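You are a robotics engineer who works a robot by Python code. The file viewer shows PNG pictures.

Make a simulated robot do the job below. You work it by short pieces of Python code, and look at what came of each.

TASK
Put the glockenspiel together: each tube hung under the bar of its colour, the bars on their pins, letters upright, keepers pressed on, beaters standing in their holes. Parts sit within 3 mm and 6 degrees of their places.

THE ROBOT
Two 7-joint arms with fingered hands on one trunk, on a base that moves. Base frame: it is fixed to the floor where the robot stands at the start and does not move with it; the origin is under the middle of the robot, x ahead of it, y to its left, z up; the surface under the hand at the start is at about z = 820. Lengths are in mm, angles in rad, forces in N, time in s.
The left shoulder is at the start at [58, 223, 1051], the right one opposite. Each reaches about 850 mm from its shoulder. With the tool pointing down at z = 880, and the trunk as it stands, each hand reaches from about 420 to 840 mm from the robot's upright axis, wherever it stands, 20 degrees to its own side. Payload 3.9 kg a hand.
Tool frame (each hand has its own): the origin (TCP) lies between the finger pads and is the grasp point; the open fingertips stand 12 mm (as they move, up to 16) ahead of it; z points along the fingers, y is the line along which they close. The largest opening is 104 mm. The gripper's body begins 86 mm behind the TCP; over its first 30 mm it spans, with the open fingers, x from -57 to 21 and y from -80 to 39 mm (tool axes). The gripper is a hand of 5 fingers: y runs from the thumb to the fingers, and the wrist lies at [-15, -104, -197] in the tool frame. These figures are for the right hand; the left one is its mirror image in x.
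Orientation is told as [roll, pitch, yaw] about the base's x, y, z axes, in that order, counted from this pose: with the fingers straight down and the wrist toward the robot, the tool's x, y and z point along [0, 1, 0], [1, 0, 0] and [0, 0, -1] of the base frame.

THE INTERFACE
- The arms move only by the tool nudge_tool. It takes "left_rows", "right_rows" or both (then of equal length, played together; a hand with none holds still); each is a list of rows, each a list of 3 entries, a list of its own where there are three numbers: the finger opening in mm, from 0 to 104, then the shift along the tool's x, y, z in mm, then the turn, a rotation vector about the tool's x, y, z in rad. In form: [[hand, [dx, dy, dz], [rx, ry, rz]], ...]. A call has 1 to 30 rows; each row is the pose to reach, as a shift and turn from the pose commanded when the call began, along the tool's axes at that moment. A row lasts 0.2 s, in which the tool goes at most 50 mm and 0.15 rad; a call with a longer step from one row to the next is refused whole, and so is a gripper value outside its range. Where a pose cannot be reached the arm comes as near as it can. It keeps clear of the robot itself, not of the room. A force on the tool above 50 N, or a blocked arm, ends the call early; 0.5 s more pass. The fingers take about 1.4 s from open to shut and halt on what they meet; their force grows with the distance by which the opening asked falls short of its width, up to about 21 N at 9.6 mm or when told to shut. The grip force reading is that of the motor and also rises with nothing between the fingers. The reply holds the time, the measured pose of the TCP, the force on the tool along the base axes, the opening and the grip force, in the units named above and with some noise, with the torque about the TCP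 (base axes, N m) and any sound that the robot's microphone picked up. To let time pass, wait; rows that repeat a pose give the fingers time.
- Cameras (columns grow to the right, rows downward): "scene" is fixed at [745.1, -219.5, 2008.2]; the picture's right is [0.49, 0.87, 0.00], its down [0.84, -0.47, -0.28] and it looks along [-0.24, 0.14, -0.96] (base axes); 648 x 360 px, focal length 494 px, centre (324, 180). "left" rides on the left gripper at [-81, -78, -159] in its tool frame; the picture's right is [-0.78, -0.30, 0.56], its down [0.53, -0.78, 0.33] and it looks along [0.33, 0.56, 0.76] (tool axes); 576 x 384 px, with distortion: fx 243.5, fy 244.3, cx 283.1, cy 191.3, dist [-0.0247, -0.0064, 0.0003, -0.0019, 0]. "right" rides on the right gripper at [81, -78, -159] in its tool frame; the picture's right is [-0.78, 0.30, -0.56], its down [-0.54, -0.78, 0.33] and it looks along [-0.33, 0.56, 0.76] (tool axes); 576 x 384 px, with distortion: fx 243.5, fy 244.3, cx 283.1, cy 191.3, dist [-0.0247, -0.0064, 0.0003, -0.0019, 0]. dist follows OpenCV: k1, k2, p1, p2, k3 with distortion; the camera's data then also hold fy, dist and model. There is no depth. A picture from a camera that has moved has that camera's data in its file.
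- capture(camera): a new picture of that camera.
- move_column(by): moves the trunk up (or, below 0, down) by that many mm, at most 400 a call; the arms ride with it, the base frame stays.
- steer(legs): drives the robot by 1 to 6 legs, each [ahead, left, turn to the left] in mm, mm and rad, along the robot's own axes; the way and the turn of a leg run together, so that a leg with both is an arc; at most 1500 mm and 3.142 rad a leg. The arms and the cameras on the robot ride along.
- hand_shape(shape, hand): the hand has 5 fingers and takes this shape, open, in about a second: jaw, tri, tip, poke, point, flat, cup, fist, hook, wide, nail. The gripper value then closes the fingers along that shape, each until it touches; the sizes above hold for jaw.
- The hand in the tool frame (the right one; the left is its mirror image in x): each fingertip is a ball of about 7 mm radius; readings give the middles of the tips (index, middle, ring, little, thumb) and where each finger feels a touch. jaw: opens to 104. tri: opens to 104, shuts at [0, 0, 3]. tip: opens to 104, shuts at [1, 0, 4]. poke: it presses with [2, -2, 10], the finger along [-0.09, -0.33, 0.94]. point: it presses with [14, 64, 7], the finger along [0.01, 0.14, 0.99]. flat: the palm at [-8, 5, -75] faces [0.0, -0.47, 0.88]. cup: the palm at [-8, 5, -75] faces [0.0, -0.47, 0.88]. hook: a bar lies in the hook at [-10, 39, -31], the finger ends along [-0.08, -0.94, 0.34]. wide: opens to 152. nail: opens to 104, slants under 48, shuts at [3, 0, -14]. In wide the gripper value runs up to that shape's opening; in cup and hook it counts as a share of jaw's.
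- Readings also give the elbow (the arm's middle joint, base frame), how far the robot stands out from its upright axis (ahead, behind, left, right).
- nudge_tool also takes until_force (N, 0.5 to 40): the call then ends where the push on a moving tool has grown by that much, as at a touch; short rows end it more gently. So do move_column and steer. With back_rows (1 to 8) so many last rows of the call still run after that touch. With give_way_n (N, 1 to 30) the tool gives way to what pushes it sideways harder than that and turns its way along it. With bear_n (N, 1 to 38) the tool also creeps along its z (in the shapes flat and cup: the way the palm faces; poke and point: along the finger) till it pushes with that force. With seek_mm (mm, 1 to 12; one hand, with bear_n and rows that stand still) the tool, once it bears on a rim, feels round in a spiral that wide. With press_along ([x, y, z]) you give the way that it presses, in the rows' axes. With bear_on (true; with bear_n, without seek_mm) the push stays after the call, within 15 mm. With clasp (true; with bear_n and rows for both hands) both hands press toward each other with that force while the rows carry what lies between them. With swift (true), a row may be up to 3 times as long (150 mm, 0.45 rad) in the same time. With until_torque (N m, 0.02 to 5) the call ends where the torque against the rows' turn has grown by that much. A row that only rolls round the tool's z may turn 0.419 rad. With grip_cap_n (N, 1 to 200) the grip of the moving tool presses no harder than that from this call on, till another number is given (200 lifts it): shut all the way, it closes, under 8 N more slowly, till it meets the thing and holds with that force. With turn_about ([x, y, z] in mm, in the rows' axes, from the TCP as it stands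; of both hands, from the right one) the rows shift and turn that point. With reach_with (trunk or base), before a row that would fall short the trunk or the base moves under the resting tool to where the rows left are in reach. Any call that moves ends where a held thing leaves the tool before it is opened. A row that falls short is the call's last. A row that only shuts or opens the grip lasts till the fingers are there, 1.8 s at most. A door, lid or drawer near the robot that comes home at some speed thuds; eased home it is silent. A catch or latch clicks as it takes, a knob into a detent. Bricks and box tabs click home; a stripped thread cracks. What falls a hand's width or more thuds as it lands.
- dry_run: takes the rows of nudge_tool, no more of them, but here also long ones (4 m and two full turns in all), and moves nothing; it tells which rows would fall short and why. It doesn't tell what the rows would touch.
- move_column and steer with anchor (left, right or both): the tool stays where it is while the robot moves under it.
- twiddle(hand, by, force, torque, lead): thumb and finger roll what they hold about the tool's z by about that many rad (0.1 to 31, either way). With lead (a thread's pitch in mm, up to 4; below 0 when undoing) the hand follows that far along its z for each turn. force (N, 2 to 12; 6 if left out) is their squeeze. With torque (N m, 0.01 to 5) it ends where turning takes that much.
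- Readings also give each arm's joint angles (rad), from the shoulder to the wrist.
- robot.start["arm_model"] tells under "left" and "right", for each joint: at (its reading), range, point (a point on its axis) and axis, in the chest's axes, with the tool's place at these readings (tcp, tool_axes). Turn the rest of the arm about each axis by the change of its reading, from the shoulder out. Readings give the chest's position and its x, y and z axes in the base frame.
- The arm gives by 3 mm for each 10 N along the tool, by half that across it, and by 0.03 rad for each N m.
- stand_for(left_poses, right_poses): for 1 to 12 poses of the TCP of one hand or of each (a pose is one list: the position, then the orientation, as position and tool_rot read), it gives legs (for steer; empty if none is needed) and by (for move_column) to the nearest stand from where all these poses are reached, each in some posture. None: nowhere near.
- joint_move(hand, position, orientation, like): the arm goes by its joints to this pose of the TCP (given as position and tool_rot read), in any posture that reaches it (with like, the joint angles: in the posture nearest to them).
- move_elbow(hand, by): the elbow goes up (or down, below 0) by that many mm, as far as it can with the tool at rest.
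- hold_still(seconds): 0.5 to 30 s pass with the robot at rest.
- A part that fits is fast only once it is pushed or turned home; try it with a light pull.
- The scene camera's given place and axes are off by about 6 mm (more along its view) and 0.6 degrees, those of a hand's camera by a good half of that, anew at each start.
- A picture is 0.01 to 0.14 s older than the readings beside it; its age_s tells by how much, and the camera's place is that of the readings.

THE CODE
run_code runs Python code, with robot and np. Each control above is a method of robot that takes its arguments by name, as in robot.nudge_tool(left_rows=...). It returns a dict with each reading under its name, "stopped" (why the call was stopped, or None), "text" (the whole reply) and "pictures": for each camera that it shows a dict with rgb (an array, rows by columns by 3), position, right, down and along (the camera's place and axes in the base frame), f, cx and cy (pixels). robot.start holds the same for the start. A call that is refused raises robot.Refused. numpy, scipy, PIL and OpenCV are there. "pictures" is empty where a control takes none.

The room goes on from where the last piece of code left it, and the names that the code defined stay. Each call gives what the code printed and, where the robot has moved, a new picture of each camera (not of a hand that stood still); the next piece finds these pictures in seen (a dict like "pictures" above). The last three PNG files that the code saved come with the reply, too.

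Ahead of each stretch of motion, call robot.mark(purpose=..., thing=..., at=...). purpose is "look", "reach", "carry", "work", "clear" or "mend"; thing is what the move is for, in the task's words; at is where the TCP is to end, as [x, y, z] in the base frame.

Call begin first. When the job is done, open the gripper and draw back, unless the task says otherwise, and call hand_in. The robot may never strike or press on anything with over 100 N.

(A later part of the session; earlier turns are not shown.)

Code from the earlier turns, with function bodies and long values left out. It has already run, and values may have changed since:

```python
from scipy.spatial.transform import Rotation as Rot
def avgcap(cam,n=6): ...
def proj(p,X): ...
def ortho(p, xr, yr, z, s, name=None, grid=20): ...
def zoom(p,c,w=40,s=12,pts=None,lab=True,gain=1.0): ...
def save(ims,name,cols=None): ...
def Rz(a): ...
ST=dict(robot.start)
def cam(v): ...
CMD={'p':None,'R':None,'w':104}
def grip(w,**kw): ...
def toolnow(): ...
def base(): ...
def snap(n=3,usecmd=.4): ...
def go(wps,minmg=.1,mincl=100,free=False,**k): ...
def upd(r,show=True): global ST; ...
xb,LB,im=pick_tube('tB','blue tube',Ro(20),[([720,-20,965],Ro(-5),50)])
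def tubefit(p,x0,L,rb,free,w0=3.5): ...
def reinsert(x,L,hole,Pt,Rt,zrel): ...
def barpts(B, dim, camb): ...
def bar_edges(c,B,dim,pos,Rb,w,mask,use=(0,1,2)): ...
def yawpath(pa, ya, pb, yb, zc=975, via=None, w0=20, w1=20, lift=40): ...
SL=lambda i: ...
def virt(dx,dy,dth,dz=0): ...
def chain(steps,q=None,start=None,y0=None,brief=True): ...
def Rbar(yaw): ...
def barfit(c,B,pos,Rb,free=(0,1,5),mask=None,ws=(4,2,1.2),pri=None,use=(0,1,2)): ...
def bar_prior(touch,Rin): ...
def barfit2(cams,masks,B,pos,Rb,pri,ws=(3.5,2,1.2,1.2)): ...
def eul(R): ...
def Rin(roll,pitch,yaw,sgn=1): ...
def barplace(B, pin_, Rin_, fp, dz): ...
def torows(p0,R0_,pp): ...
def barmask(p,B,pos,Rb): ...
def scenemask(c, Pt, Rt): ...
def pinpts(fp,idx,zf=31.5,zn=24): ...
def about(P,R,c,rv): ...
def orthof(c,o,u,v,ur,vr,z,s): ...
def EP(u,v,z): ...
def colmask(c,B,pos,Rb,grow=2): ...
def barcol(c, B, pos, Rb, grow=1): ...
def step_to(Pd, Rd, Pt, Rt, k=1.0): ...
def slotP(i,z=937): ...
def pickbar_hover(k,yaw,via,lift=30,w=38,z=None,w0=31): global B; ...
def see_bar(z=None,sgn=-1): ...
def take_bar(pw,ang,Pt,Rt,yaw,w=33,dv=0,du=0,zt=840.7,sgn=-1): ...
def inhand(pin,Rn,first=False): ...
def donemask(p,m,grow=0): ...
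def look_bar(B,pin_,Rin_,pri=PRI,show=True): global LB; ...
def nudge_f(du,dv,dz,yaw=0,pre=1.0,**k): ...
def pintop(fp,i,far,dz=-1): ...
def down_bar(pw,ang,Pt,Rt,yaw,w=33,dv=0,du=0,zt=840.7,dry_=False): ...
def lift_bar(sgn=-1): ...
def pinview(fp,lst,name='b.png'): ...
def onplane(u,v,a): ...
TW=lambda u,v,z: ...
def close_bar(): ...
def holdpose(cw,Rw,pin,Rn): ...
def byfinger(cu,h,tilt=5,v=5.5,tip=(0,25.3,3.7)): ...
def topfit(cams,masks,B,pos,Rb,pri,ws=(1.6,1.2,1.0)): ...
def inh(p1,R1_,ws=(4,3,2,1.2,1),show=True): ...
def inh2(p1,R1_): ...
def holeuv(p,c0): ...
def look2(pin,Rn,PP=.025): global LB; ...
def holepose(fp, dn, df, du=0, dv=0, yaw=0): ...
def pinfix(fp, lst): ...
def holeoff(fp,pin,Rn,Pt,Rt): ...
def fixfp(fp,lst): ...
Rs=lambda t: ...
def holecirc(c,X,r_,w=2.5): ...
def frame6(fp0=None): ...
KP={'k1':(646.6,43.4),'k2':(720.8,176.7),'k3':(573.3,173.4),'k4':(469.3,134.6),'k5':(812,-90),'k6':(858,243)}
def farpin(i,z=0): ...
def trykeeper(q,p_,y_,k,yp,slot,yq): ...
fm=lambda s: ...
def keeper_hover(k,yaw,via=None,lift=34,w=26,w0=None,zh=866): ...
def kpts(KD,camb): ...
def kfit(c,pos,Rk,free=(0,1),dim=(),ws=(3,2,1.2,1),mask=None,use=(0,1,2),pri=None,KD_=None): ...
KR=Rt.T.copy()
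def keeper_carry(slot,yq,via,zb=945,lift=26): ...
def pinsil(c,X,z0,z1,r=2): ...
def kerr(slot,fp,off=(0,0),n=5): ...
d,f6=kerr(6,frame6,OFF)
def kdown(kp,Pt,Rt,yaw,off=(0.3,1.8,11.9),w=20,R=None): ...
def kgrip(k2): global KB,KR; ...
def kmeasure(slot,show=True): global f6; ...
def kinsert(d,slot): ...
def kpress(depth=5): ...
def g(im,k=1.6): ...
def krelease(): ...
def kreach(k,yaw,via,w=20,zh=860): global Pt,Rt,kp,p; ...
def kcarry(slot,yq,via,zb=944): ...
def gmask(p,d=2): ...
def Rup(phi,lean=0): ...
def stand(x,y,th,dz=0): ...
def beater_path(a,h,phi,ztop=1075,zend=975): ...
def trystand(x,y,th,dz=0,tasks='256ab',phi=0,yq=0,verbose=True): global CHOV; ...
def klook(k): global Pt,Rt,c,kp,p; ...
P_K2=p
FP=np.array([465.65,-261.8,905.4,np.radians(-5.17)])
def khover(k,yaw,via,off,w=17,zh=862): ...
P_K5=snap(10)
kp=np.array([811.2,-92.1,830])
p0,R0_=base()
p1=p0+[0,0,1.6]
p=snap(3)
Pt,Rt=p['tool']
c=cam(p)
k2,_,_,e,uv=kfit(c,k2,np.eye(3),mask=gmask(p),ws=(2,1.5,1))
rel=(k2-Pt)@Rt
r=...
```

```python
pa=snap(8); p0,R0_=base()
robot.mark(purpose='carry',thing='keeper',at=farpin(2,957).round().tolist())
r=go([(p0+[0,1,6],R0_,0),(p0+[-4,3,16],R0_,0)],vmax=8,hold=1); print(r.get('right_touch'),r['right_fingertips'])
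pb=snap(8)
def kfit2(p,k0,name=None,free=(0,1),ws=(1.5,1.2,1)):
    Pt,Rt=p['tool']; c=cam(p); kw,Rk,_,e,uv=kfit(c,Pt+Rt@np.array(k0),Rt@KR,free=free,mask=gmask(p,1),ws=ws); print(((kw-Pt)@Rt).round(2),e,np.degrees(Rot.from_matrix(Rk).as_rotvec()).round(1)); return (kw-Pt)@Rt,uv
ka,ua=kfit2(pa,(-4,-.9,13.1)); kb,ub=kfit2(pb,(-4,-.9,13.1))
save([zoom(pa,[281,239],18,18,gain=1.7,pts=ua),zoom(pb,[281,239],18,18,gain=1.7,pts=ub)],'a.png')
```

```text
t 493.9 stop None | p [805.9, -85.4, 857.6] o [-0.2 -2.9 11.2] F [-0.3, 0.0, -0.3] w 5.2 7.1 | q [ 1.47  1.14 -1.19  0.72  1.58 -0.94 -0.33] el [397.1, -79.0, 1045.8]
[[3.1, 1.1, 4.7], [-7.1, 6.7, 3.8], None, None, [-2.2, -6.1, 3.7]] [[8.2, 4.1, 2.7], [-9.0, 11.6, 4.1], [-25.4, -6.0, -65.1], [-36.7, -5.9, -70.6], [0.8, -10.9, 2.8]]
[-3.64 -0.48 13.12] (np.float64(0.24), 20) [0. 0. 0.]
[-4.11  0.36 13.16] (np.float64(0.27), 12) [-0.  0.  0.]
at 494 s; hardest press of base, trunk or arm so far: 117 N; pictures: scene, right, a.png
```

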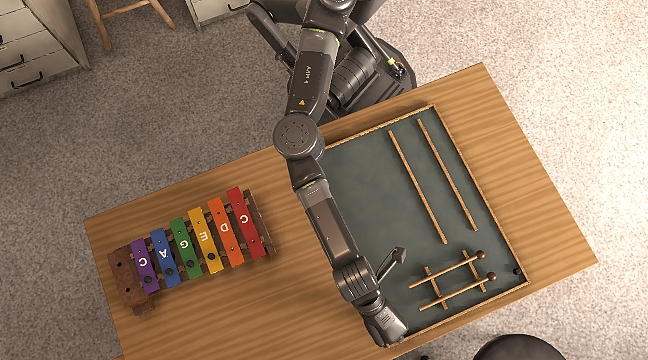

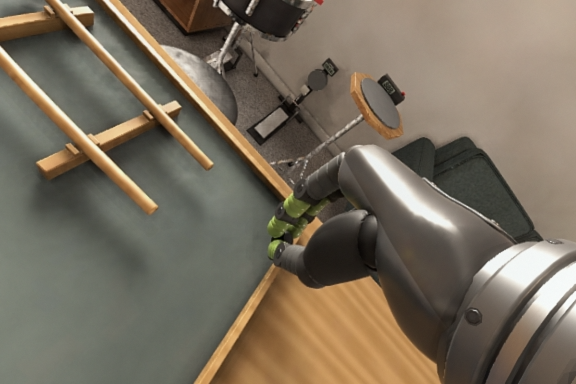

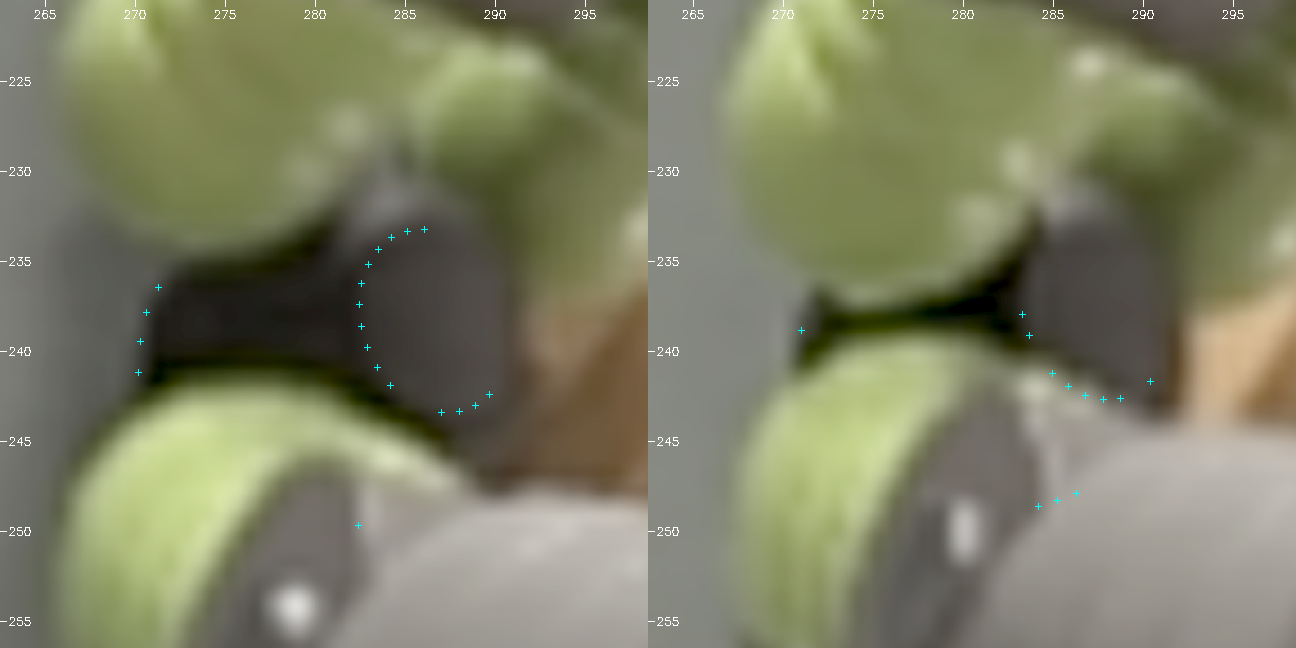

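```python
Pt,Rt=pb['tool']; kw=Pt+Rt@np.array([-4.1,.3,13.15]); print(kw)
p0,R0_=base(); tgt=p0+[-1,6,830.2-kw[2]]
robot.mark(purpose='mend',thing='keeper',at=tgt.round().tolist())
r=go([(tgt+[0,0,6],R0_,0),(tgt+[0,0,1.5],R0_,0),(tgt,R0_,0)],vmax=6,rad=2,hold=1); print(r.get('right_touch'))
P,R=toolnow(); kw=P+R@np.array([-4.1,.3,13.15]); print(kw)
if kw[2]<831.3:
    r=grip(17); print(r.get('right_touch'))
    p=snap(4); Pt,Rt=p['tool']; c=cam(p); k2,_,_,e,uv=kfit(c,np.r_[kw[:2],830],np.eye(3),mask=gmask(p),ws=(2.5,2,1.5,1)); rel=(k2-Pt)@Rt; print(k2,rel,e)
    save([zoom(p,[280,236],27,12,gain=1.5,pts=uv)],'a.png')
```

```text
[807.34072653 -89.53313515 845.54673784]
t 495.4 stop None | p [804.7, -78.5, 842.4] o [-0.2 -2.9 11.2] F [-0.2, 0.8, 0.3] w 5.7 7.0 | q [ 1.43  1.15 -1.19  0.75  1.59 -0.9  -0.3 ] el [392.1, -81.1, 1040.2]
[[2.9, 1.7, 4.5], [-7.0, 6.8, 3.5], None, None, [-1.8, -6.6, 4.7]]
[805.787541   -83.98971455 830.16713887]
t 496.9 stop None | p [804.7, -78.5, 842.4] o [-0.2 -2.9 11.2] F [-0.2, -0.9, 0.0] w 15.6 0.1 | q [ 1.43  1.15 -1.19  0.75  1.59 -0.9  -0.3 ] el [392.1, -81.1, 1040.2]
   tips [[8.0, 15.5, 3.6], [-8.8, 15.7, 4.2], [-25.3, -6.7, -58.8], [-37.2, -8.1, -65.2], [0.3, -16.4, 2.9]]
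None
[805.61973201 -84.4497428  830.        ] [-4.53028166  0.02910544 13.47550742] (np.float64(0.15), 26)
at 497 s; hardest press of base, trunk or arm so far: 117 N; pictures: scene, right, a.png
```

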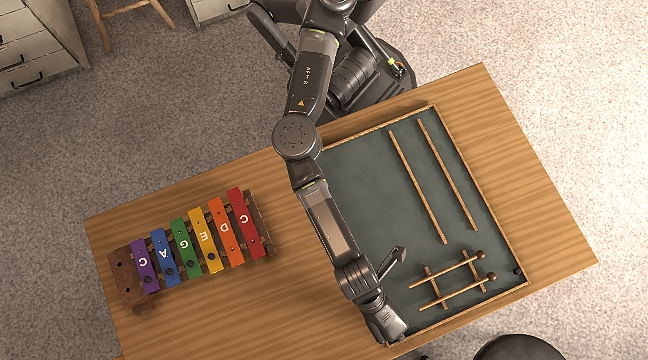

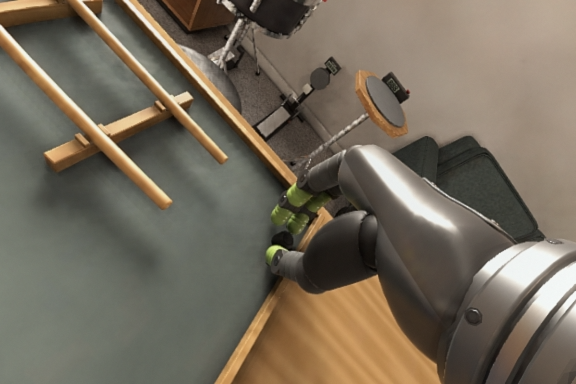

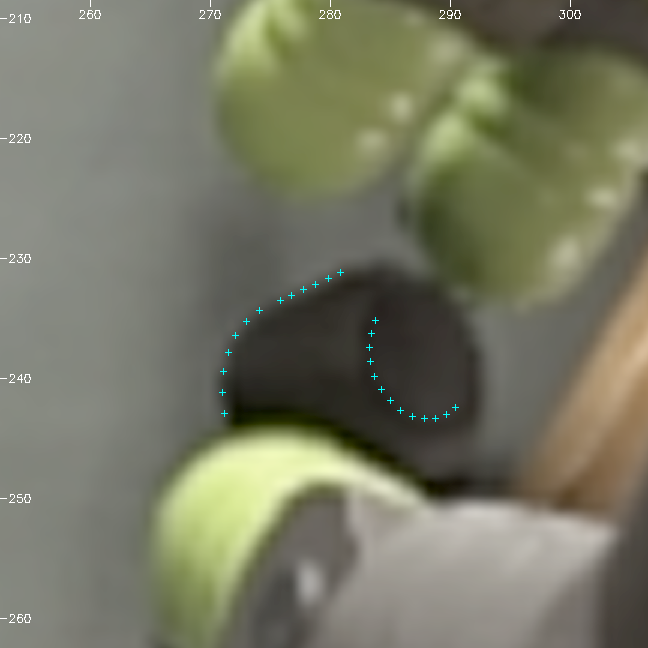

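```python
p0,R0_=base(); dl=R0_@np.array([-4.5,-.8,0]); dl[2]=-.4
r=go([(p0+dl,R0_,17)],vmax=3,hold=1); print(r.get('right_touch'))
p=snap(3); Pt,Rt=p['tool']; c=cam(p); k2,_,_,e,uv=kfit(c,k2,np.eye(3),mask=gmask(p),ws=(2,1.5,1)); rel=(k2-Pt)@Rt; print(rel,e)
if abs(rel[0])<2.2 and abs(rel[1]-.8)<2.5: r=kgrip(k2)
```

```text
t 498.1 stop None | p [804.8, -84.2, 843.2] o [-0.2 -2.8 11.2] F [-0.2, 0.7, 0.0] w 15.9 0.0 | q [ 1.43  1.14 -1.18  0.73  1.6  -0.9  -0.33] el [391.2, -81.8, 1040.3]
None
[-0.35432882 -0.33266741 12.84526431] (np.float64(0.28), 25)
t 499.0 stop None | p [804.9, -83.9, 843.1] o [-0.2 -2.8 11.2] F [-0.4, 0.4, 0.5] w 8.1 7.2 | q [ 1.43  1.14 -1.18  0.73  1.6  -0.9  -0.33] el [391.2, -81.8, 1040.3]
   tips [[9.2, 9.9, 3.8], [-8.9, 10.7, 4.5], [-25.3, -6.7, -56.6], [-36.0, -7.8, -64.3], [-0.1, -11.3, 2.9]]
[[4.9, 6.0, 4.1], [-4.5, 5.6, 3.9], None, None, [1.1, -6.5, 4.2]]
KB [-0.42  0.25 12.78] (np.float64(0.05), 9)
  tilt [-6.2 -1.   0. ] [-0.72  0.64 12.8 ] (np.float64(0.1), 12)
at 499 s; hardest press of base, trunk or arm so far: 117 N; pictures: scene, right, a.png
```

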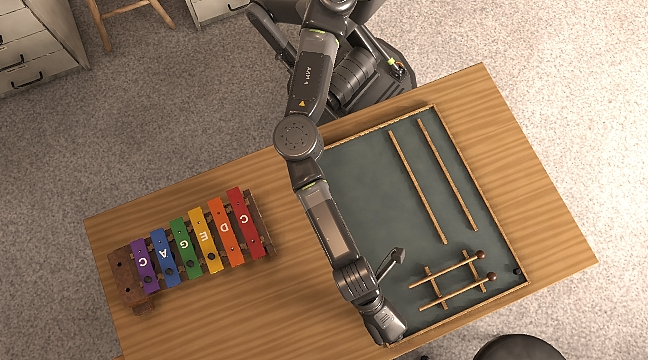

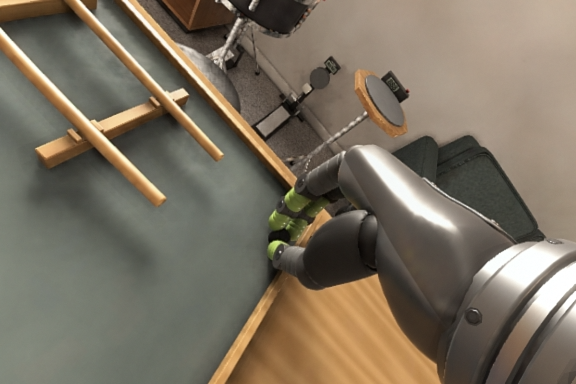

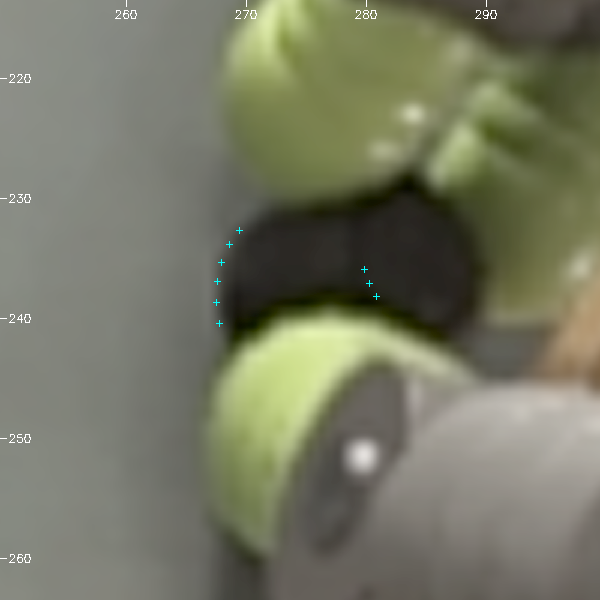

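```python
KB=np.array([-.2,.4,12.8])
r=kcarry(2,11,[665,-190,975]); d=kmeasure(2)
```

```text
188/188/0.53(j2)
t 502.5 stop None | p [504.4, -312.2, 960.6] o [ 0.5 -2.8 10.9] F [-0.7, 0.2, 0.5] w 6.2 5.0 | q [ 1.7   2.02 -1.31  1.18  1.9  -1.26 -0.68] el [144.6, -192.2, 1083.6]
[[4.6, 6.1, 3.4], [-5.2, 6.3, 4.4], None, None, [1.4, -5.8, 3.8]]
Traceback (most recent call last):
  File "code236", line 2, in <module>
    r=kcarry(2,11,[665,-190,975]); d=kmeasure(2)
                                     ~~~~~~~~^^^
  File "code206", line 10, in kmeasure
    f6=FP.copy(); o=pinfix(FP,lst); o=pinfix(fixfp(FP,lst),lst)+o.mean(0)
                    ~~~~~~^^^^^^^^
  File "code174", line 11, in pinfix
    th=np.median(w)+.35*(w.max()-np.median(w)); m=(w>th)*1.; u=np.array([(m*xs).sum(),(m*ys).sum()])/m.sum(); out.append(((onz(c,u,X[2])[0]-X)@Rz(fp[3]))[:2])
                                                                          ~^~~
ValueError: operands could not be broadcast together with shapes (10,11) (11,11)
at 503 s; hardest press of base, trunk or arm so far: 117 N; pictures: scene, right
```

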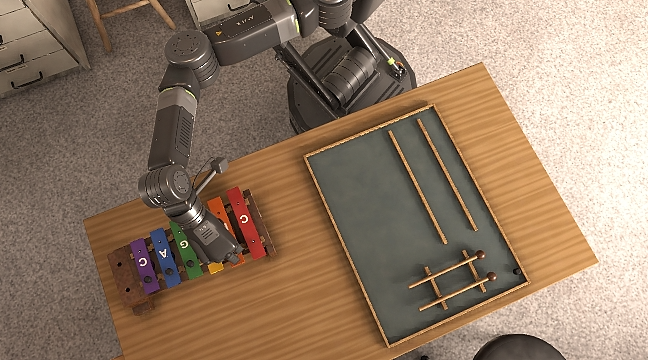

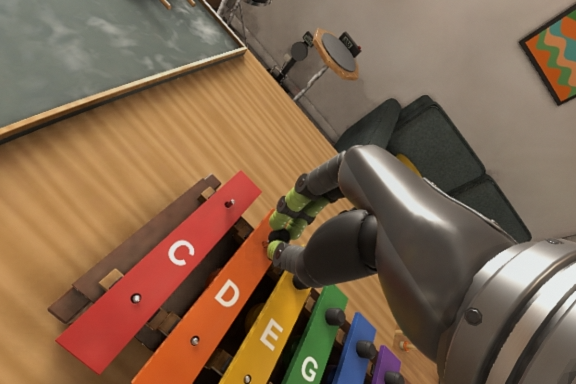

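```python
def kmeasure(slot):
    global f6
    p=snap(6); LB['p']=p; Pt,Rt=p['tool']; c=cam(p)
    lst=[(i,0) for i in range(max(1,slot-2),min(6,slot+1)+1) if proj(c,pintop(FP,i,0))[0][1]<372 and proj(c,pintop(FP,i,0))[0][0]>12]
    f6=FP.copy(); o=pinfix(FP,lst); o=pinfix(fixfp(FP,lst),lst)+o.mean(0)
    f6[:3]+=Rz(FP[3])@np.r_[np.median(o,0)-[.4,0],0]
    M=gmask(p); kw,Rk,_,e,uv=kfit(c,Pt+Rt@KB,Rt@KR,free=(0,1),mask=M,ws=(2,1.5,1.2,1),use=(0,)); print('in hand',((kw-Pt)@Rt).round(2),e)
    X=pintop(f6,slot,1,1.5); d=((Pt+Rt@KB)-X)@Rz(f6[3]); print('frame',f6[:2].round(2),'keeper base - pin top',d.round(2))
    ims=[zoom(p,proj(c,X)[0],16,20,pts=np.r_[proj(c,pinsil(c,X,926,935)),uv],gain=1.6)]
    if slot>1: X2=pintop(f6,slot-1,1,1.3); ims.append(zoom(p,proj(c,X2)[0],16,20,pts=np.r_[proj(c,pinsil(c,X2,926,935)),proj(c,X2)],gain=1.3))
    save(ims,'a.png'); return d
d=kmeasure(2)
```

```text
pin offsets [[0.68, -0.22], [0.69, -0.02]]
pin offsets [[0.68, -0.22], [0.69, -0.02]]
pin offsets [[-0.0, -0.1], [0.0, 0.1]]
in hand [-0.53  1.01 12.83] (np.float64(0.14), 8)
frame [ 465.67 -261.15] keeper base - pin top [-0.59  0.19  7.84]
at 503 s; hardest press of base, trunk or arm so far: 117 N; pictures: a.png
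```

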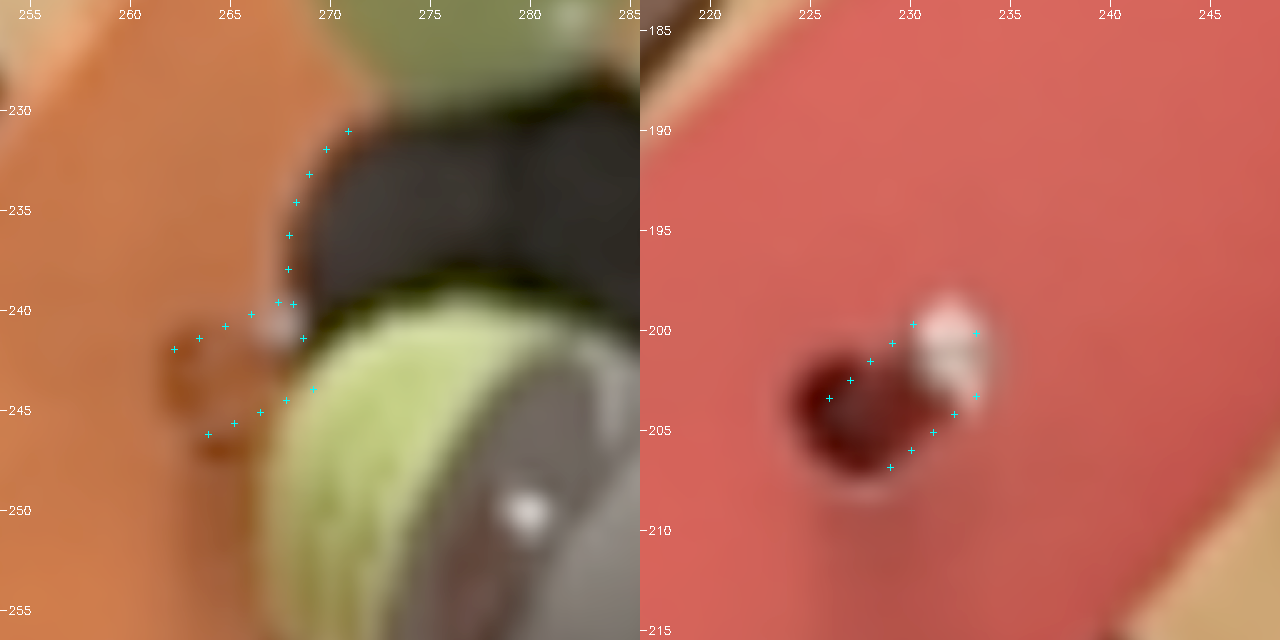

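```python
KB=np.array([-.4,.8,12.8])
r=nudge_f(0,0,-4,pre=4); d=kmeasure(2)
if np.hypot(d[0],d[1])<1.25 and d[2]>1:
    r,dd=kinsert(d,2)
    if dd[2]<-8 and not r.get('heard'): r=kpress()
```

```text
t 503.5 stop None | p [505.8, -310.4, 953.3] o [ 0.5 -2.8 10.9] F [0.5, -0.5, 0.5] w 6.2 5.3 | q [ 1.71  2.02 -1.34  1.19  1.91 -1.24 -0.68] el [139.3, -193.1, 1082.4]
pin offsets [[0.59, 0.18], [1.07, 0.37]]
pin offsets [[0.59, 0.18], [1.07, 0.37]]
pin offsets [[-0.17, -0.15], [0.24, 0.1]]
in hand [-0.44  0.67 12.79] (np.float64(0.07), 8)
frame [ 465.88 -260.79] keeper base - pin top [-0.19  0.14  2.17]
t 505.3 stop None | p [503.2, -310.7, 940.6] o [ 0.3 -2.9 10.9] F [0.0, -0.3, 1.6] w 6.8 6.4 | q [ 1.73  2.04 -1.39  1.2   1.92 -1.21 -0.7 ] el [138.1, -196.4, 1077.6]
None [[5.6, 7.5, 4.1], [-5.9, 6.5, 4.0], None, None, [1.3, -5.0, 2.5]]
now [ -2.56  -0.32 -10.56]
t 506.5 stop None | p [503.9, -310.8, 937.7] o [ 0.3 -3.1 10.9] F [-1.0, -2.2, 9.8] w 6.2 12.3 | q [ 1.73  2.03 -1.4   1.2   1.93 -1.2  -0.7 ] el [134.0, -197.3, 1076.5]
    heard : snap
snap [[5.1, 6.1, 3.3], [-6.4, 7.1, 5.4], None, None, [-0.5, -5.7, 3.0]]
at 507 s; hardest press of base, trunk or arm so far: 117 N; pictures: scene, right, a.png
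```

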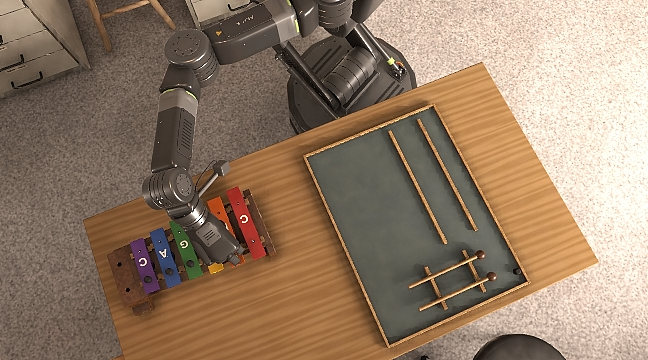

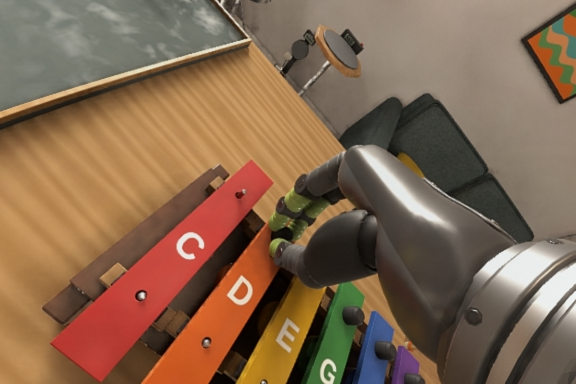

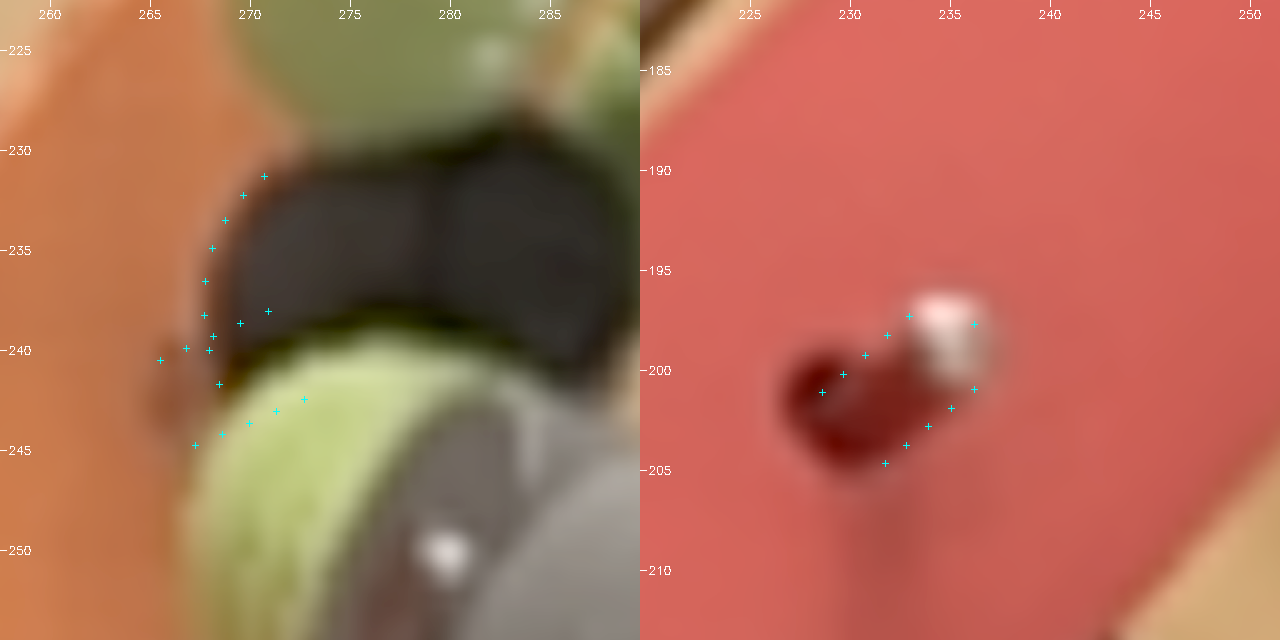

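```python
KP['k6']=(857.0,242.3)
r=krelease(); assert not r.get('right_touch')
r=khover('k6',-19,[680,-40,980],(2.6,1.0,12.8),w=16); klook('k6'); print(r['right_fingertips'])
```

```text
t 507.6 stop None | p [503.7, -311.6, 939.8] o [ 0.4 -2.8 10.9] F [0.4, 0.2, 1.2] w 21.3 0.1 | q [ 1.73  2.03 -1.39  1.2   1.92 -1.21 -0.7 ] el [136.8, -191.6, 1078.0]
[None, None, None, None, [2.9, -20.7, 12.7]]
Traceback (most recent call last):
  File "code239", line 2, in <module>
    r=krelease(); assert not r.get('right_touch')
                         ^^^^^^^^^^^^^^^^^^^^^^^^
AssertionError
at 508 s; hardest press of base, trunk or arm so far: 117 N; pictures: scene, right
```

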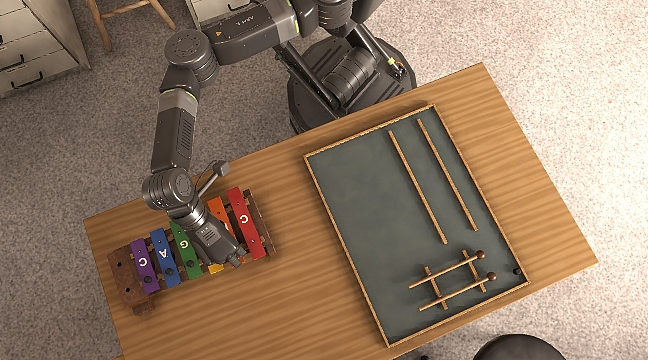

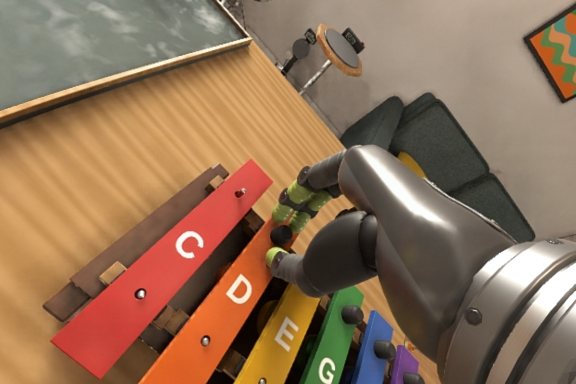

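```python
r=khover('k6',-19,[680,-40,980],(2.6,1.0,12.8),w=16); klook('k6'); print(r['right_fingertips'])
```

```text
193/193/0.55(j2)
t 512.8 stop None | p [854.8, 236.9, 859.9] o [ -0.1  -2.8 -18.9] F [-0.2, 0.7, -0.2] w 15.6 0.0 | q [ 1.55  0.48 -1.19  0.7   0.69 -1.22  0.96] el [473.5, 116.9, 1033.6]
[857.33649402 243.2233878  830.        ] (np.float64(0.21), 27)
[[8.8, 14.7, 3.1], [-7.9, 16.8, 4.2], [-25.2, -7.5, -55.1], [-36.9, -8.0, -62.1], [-0.4, -16.6, 3.1]]
at 513 s; hardest press of base, trunk or arm so far: 117 N; pictures: scene, right, a.png
```

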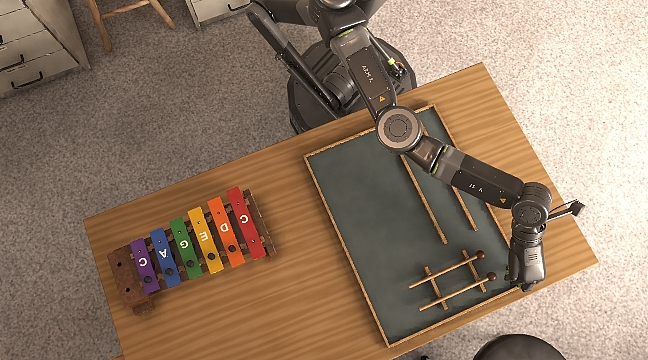

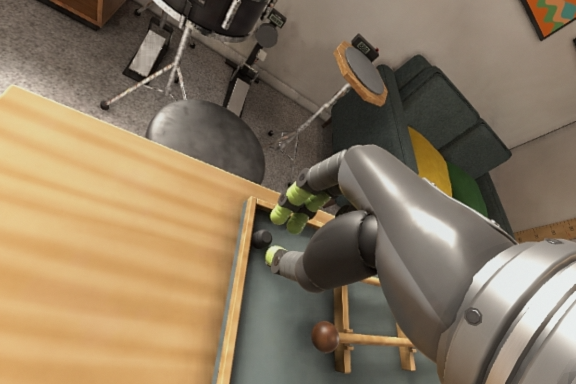

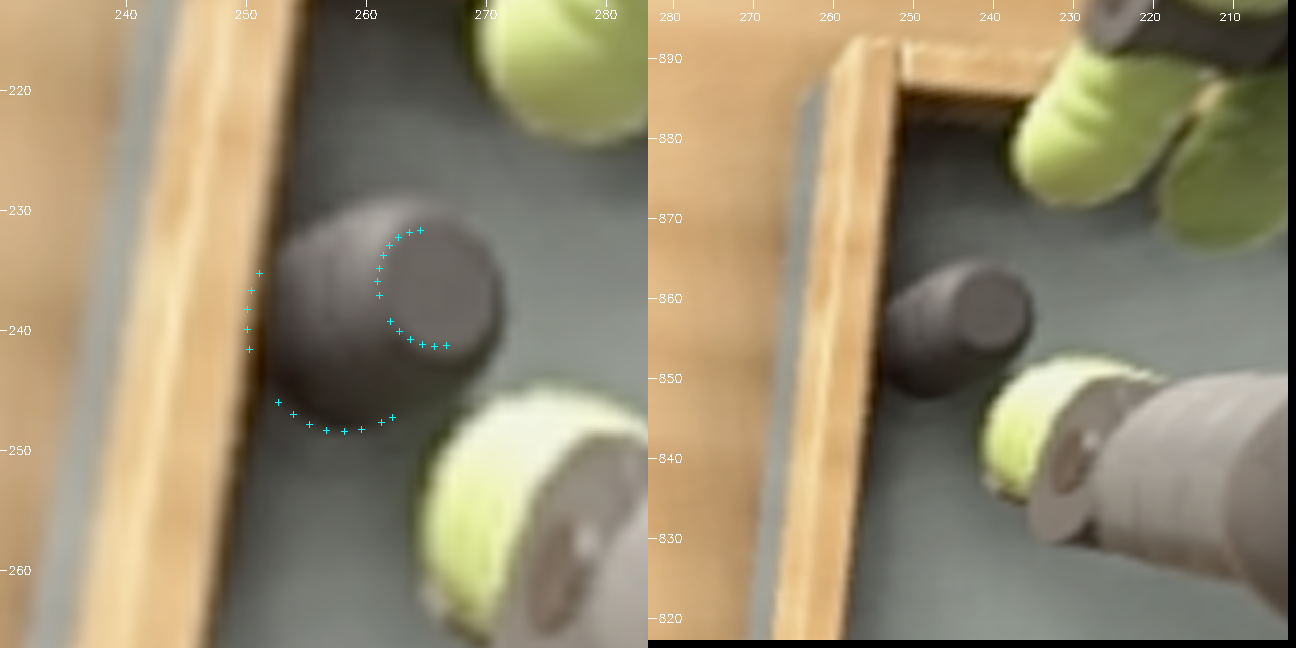

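```python
P_K6=snap(8)
kp=np.array([857.4,242.9,830])
rel,k2,p=kdown(kp,Pt,Rt,-19,off=(2.3,0.5,13.0),w=17)
c=cam(p); print(ST['right_fingertips']); save([zoom(p,[278,236],27,12,gain=1.5)],'b.png')
if -1<rel[0]<3.0 and abs(rel[1]-.5)<2.2 and 12<rel[2]<13.8: r=kgrip(k2)
```

```text
t 514.0 stop None | p [857.3, 242.9, 842.2] o [ -0.1  -2.8 -18.9] F [0.0, 0.0, -0.4] w 15.6 0.1 | q [ 1.53  0.45 -1.19  0.65  0.68 -1.18  0.96] el [470.4, 127.4, 1028.4]
keeper in tool [ 1.   -0.52 12.86] (np.float64(0.33), 21) None [856.78116976 244.01055997 830.        ]
[[8.8, 14.7, 3.1], [-7.9, 16.8, 4.2], [-25.2, -7.5, -55.1], [-36.9, -8.0, -62.1], [-0.4, -16.6, 3.1]]
t 514.9 stop None | p [857.4, 242.7, 842.7] o [ -0.1  -2.8 -18.9] F [-0.1, -0.3, 0.8] w 5.8 5.3 | q [ 1.53  0.45 -1.19  0.65  0.68 -1.18  0.96] el [470.4, 127.4, 1028.4]
   tips [[8.9, 11.0, 4.0], [-9.1, 11.1, 4.4], [-24.6, -7.0, -56.9], [-35.8, -8.1, -63.0], [0.1, -9.6, 3.6]]
[[5.8, 8.1, 4.4], [-5.9, 7.6, 3.5], None, None, [-0.1, -4.0, 3.1]]
KB [ 1.66  3.04 13.3 ] (np.float64(0.23), 9)
  tilt [59.7 -7.2  0. ] [10.83 -2.33 13.04] (np.float64(0.21), 7)
at 515 s; hardest press of base, trunk or arm so far: 117 N; pictures: scene, right, b.png, a.png
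```

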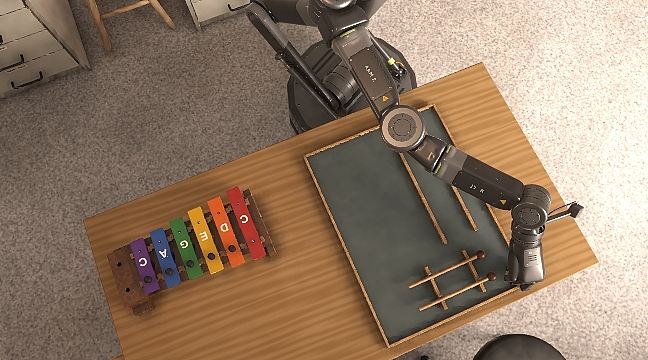

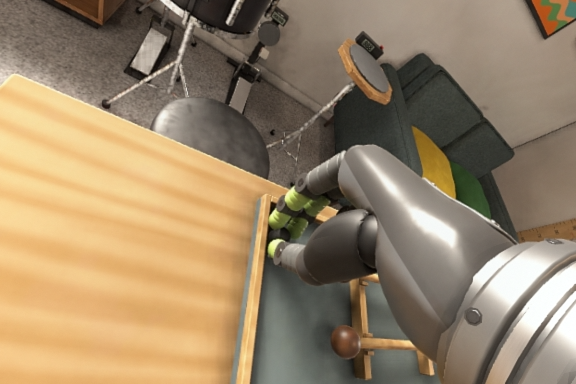

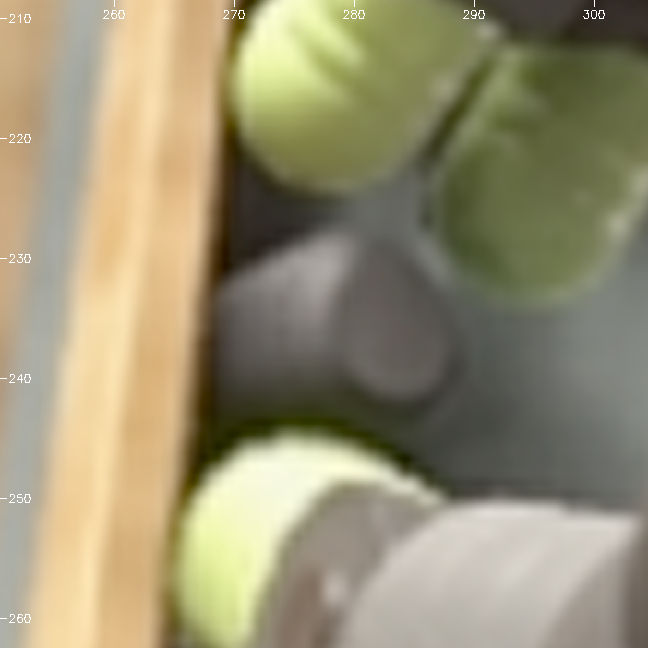

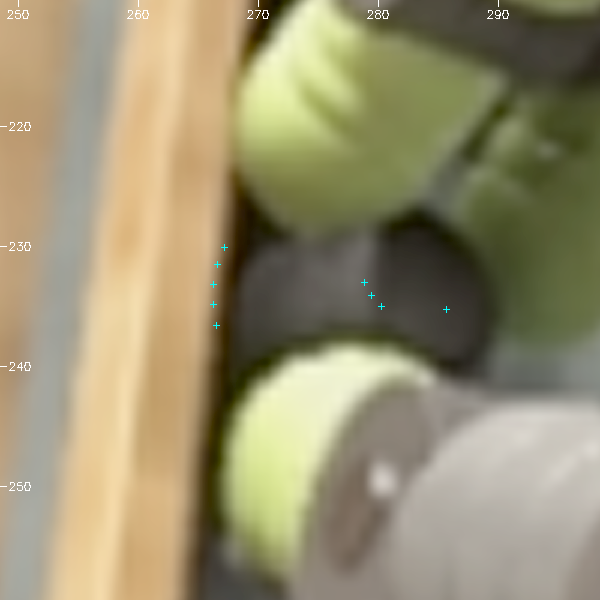

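```python
KB=np.array([0,1.7,13.0])
r=kcarry(1,22,[690,0,972]); d=kmeasure(1)
```

```text
187/187/0.53(j2)
t 520.2 stop None | p [508.7, -264.5, 957.5] o [ 0.2 -3.  21.7] F [-0.4, 0.5, 0.5] w 8.0 5.5 | q [ 1.62  2.04 -1.3   1.29  2.03 -1.25 -0.78] el [136.7, -194.8, 1093.2]
[[4.7, 6.6, 3.0], [-5.9, 7.5, 2.2], None, None, [-1.1, -3.6, 2.8]]
pin offsets [[0.86, 0.3]]
pin offsets [[0.86, 0.3]]
pin offsets [[0.08, 0.0]]
in hand [-0.54  2.31 13.03] (np.float64(0.03), 9)
frame [ 465.96 -260.74] keeper base - pin top [-1.72  0.11  5.71]
at 520 s; hardest press of base, trunk or arm so far: 117 N; pictures: scene, right, a.png
```

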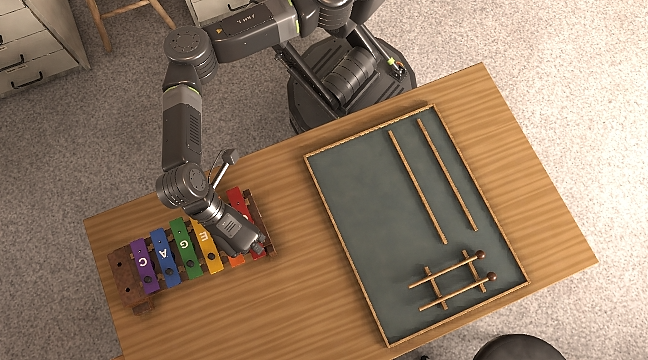

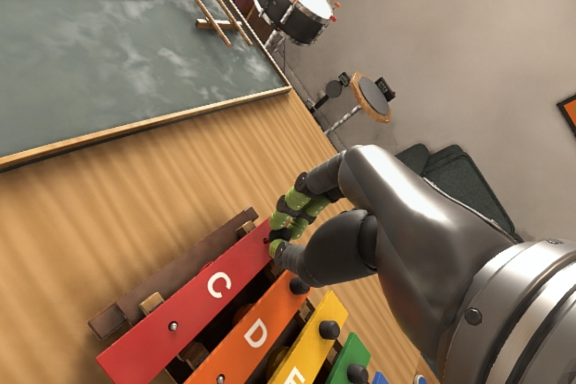

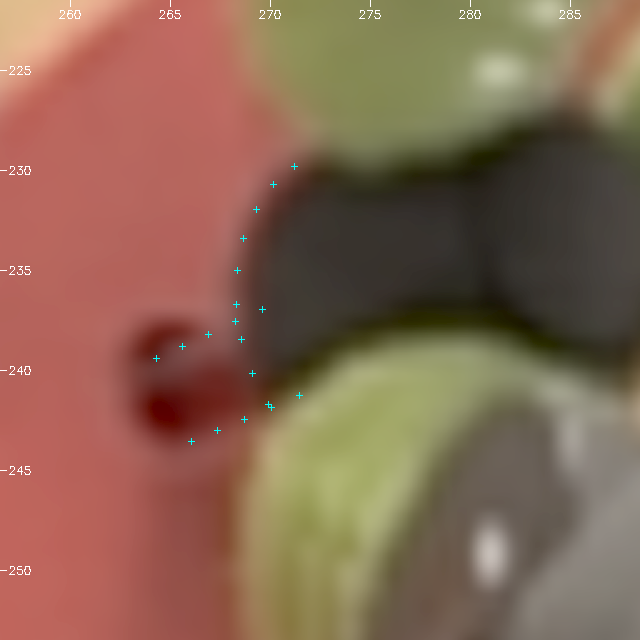

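```python
KB=np.array([-.45,2.2,13.0])
r=nudge_f(.7,.1,-2.8,pre=2.8); d=kmeasure(1)
if np.hypot(d[0],d[1])<1.3 and d[2]>1:
    r,dd=kinsert(d,1)
    if dd[2]<-8 and not r.get('heard'): r=kpress(4.2)
```

```text
t 521.0 stop None | p [510.5, -263.7, 954.8] o [ 0.2 -2.9 21.8] F [-0.1, 0.1, 1.1] w 8.0 5.8 | q [ 1.62  2.04 -1.31  1.29  2.04 -1.24 -0.78] el [136.7, -195.9, 1091.5]
pin offsets [[1.03, -0.37]]
pin offsets [[1.03, -0.37]]
pin offsets [[0.0, 0.0]]
in hand [-0.55  2.51 13.02] (np.float64(0.04), 8)
frame [ 466.   -261.43] keeper base - pin top [-0.49  1.37  2.88]
at 521 s; hardest press of base, trunk or arm so far: 117 N; pictures: scene, right, a.png
```

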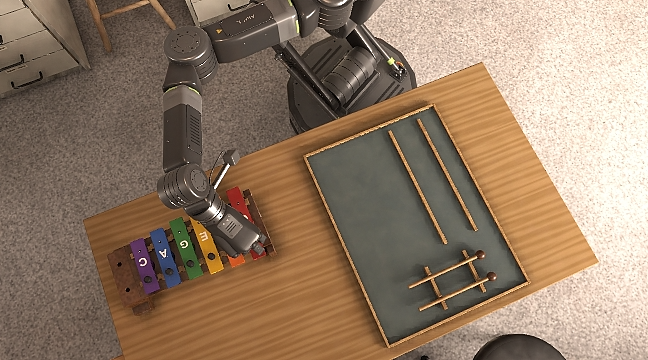

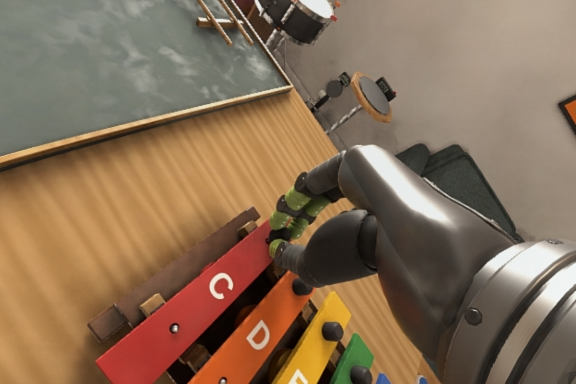

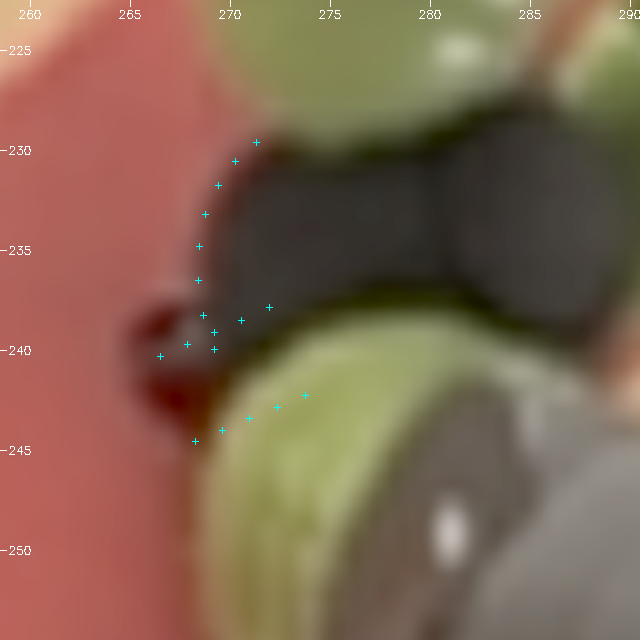

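```python
r,dd=kinsert(np.array([-.1,.8,d[2]]),1)
if dd[2]<-8 and not r.get('heard'): r=kpress(4.2)
p=snap(3); save(zoom(p,[278,238],30,10,gain=1.4),'a.png')
```

```text
t 522.8 stop None | p [511.3, -265.0, 941.3] o [ 0.1 -3.  21.8] F [-0.4, -0.6, -0.5] w 8.0 4.9 | q [ 1.63  2.04 -1.36  1.29  2.05 -1.21 -0.8 ] el [135.3, -193.6, 1090.9]
None [[5.0, 6.7, 2.7], [-6.2, 6.9, 3.1], None, None, [-0.7, -4.1, 2.5]]
now [  0.05   1.06 -10.71]
t 523.8 stop None | p [510.5, -266.5, 938.7] o [-0.1 -3.2 21.8] F [1.0, -1.5, 5.6] w 7.7 11.9 | q [ 1.64  2.04 -1.37  1.3   2.05 -1.2  -0.8 ] el [137.1, -195.4, 1085.7]
    heard : snap
snap [[4.8, 6.8, 2.3], [-4.9, 7.1, 4.9], None, None, [-1.1, -4.0, 1.5]]
at 524 s; hardest press of base, trunk or arm so far: 117 N; pictures: scene, right, a.png
```

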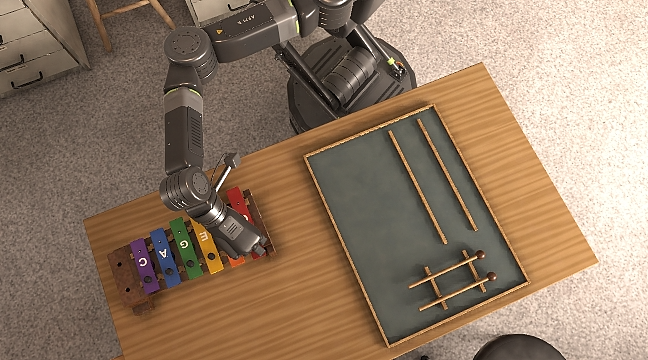

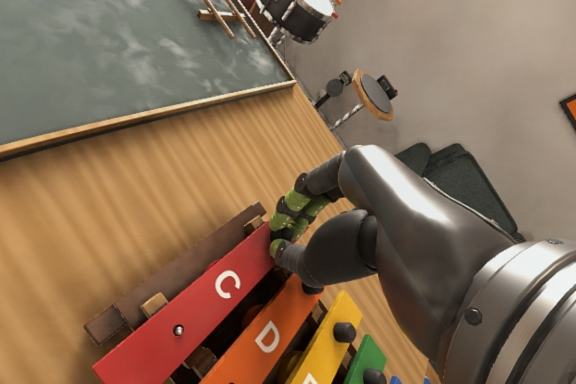

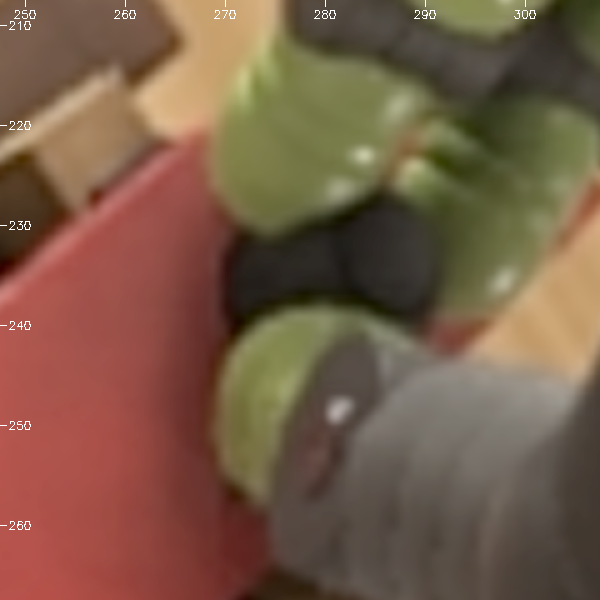

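```python
s=avgcap('scene',16); S_K=s
ims=[g(ortho(cam(v),(740,880),(-30,210),846,3.2,grid=20),1.15) for v in (s,P_K5,P_K6,P_K2)]
save(ims,'a.png',2)
```

```text
at 524 s; hardest press of base, trunk or arm so far: 117 N; pictures: a.png
```

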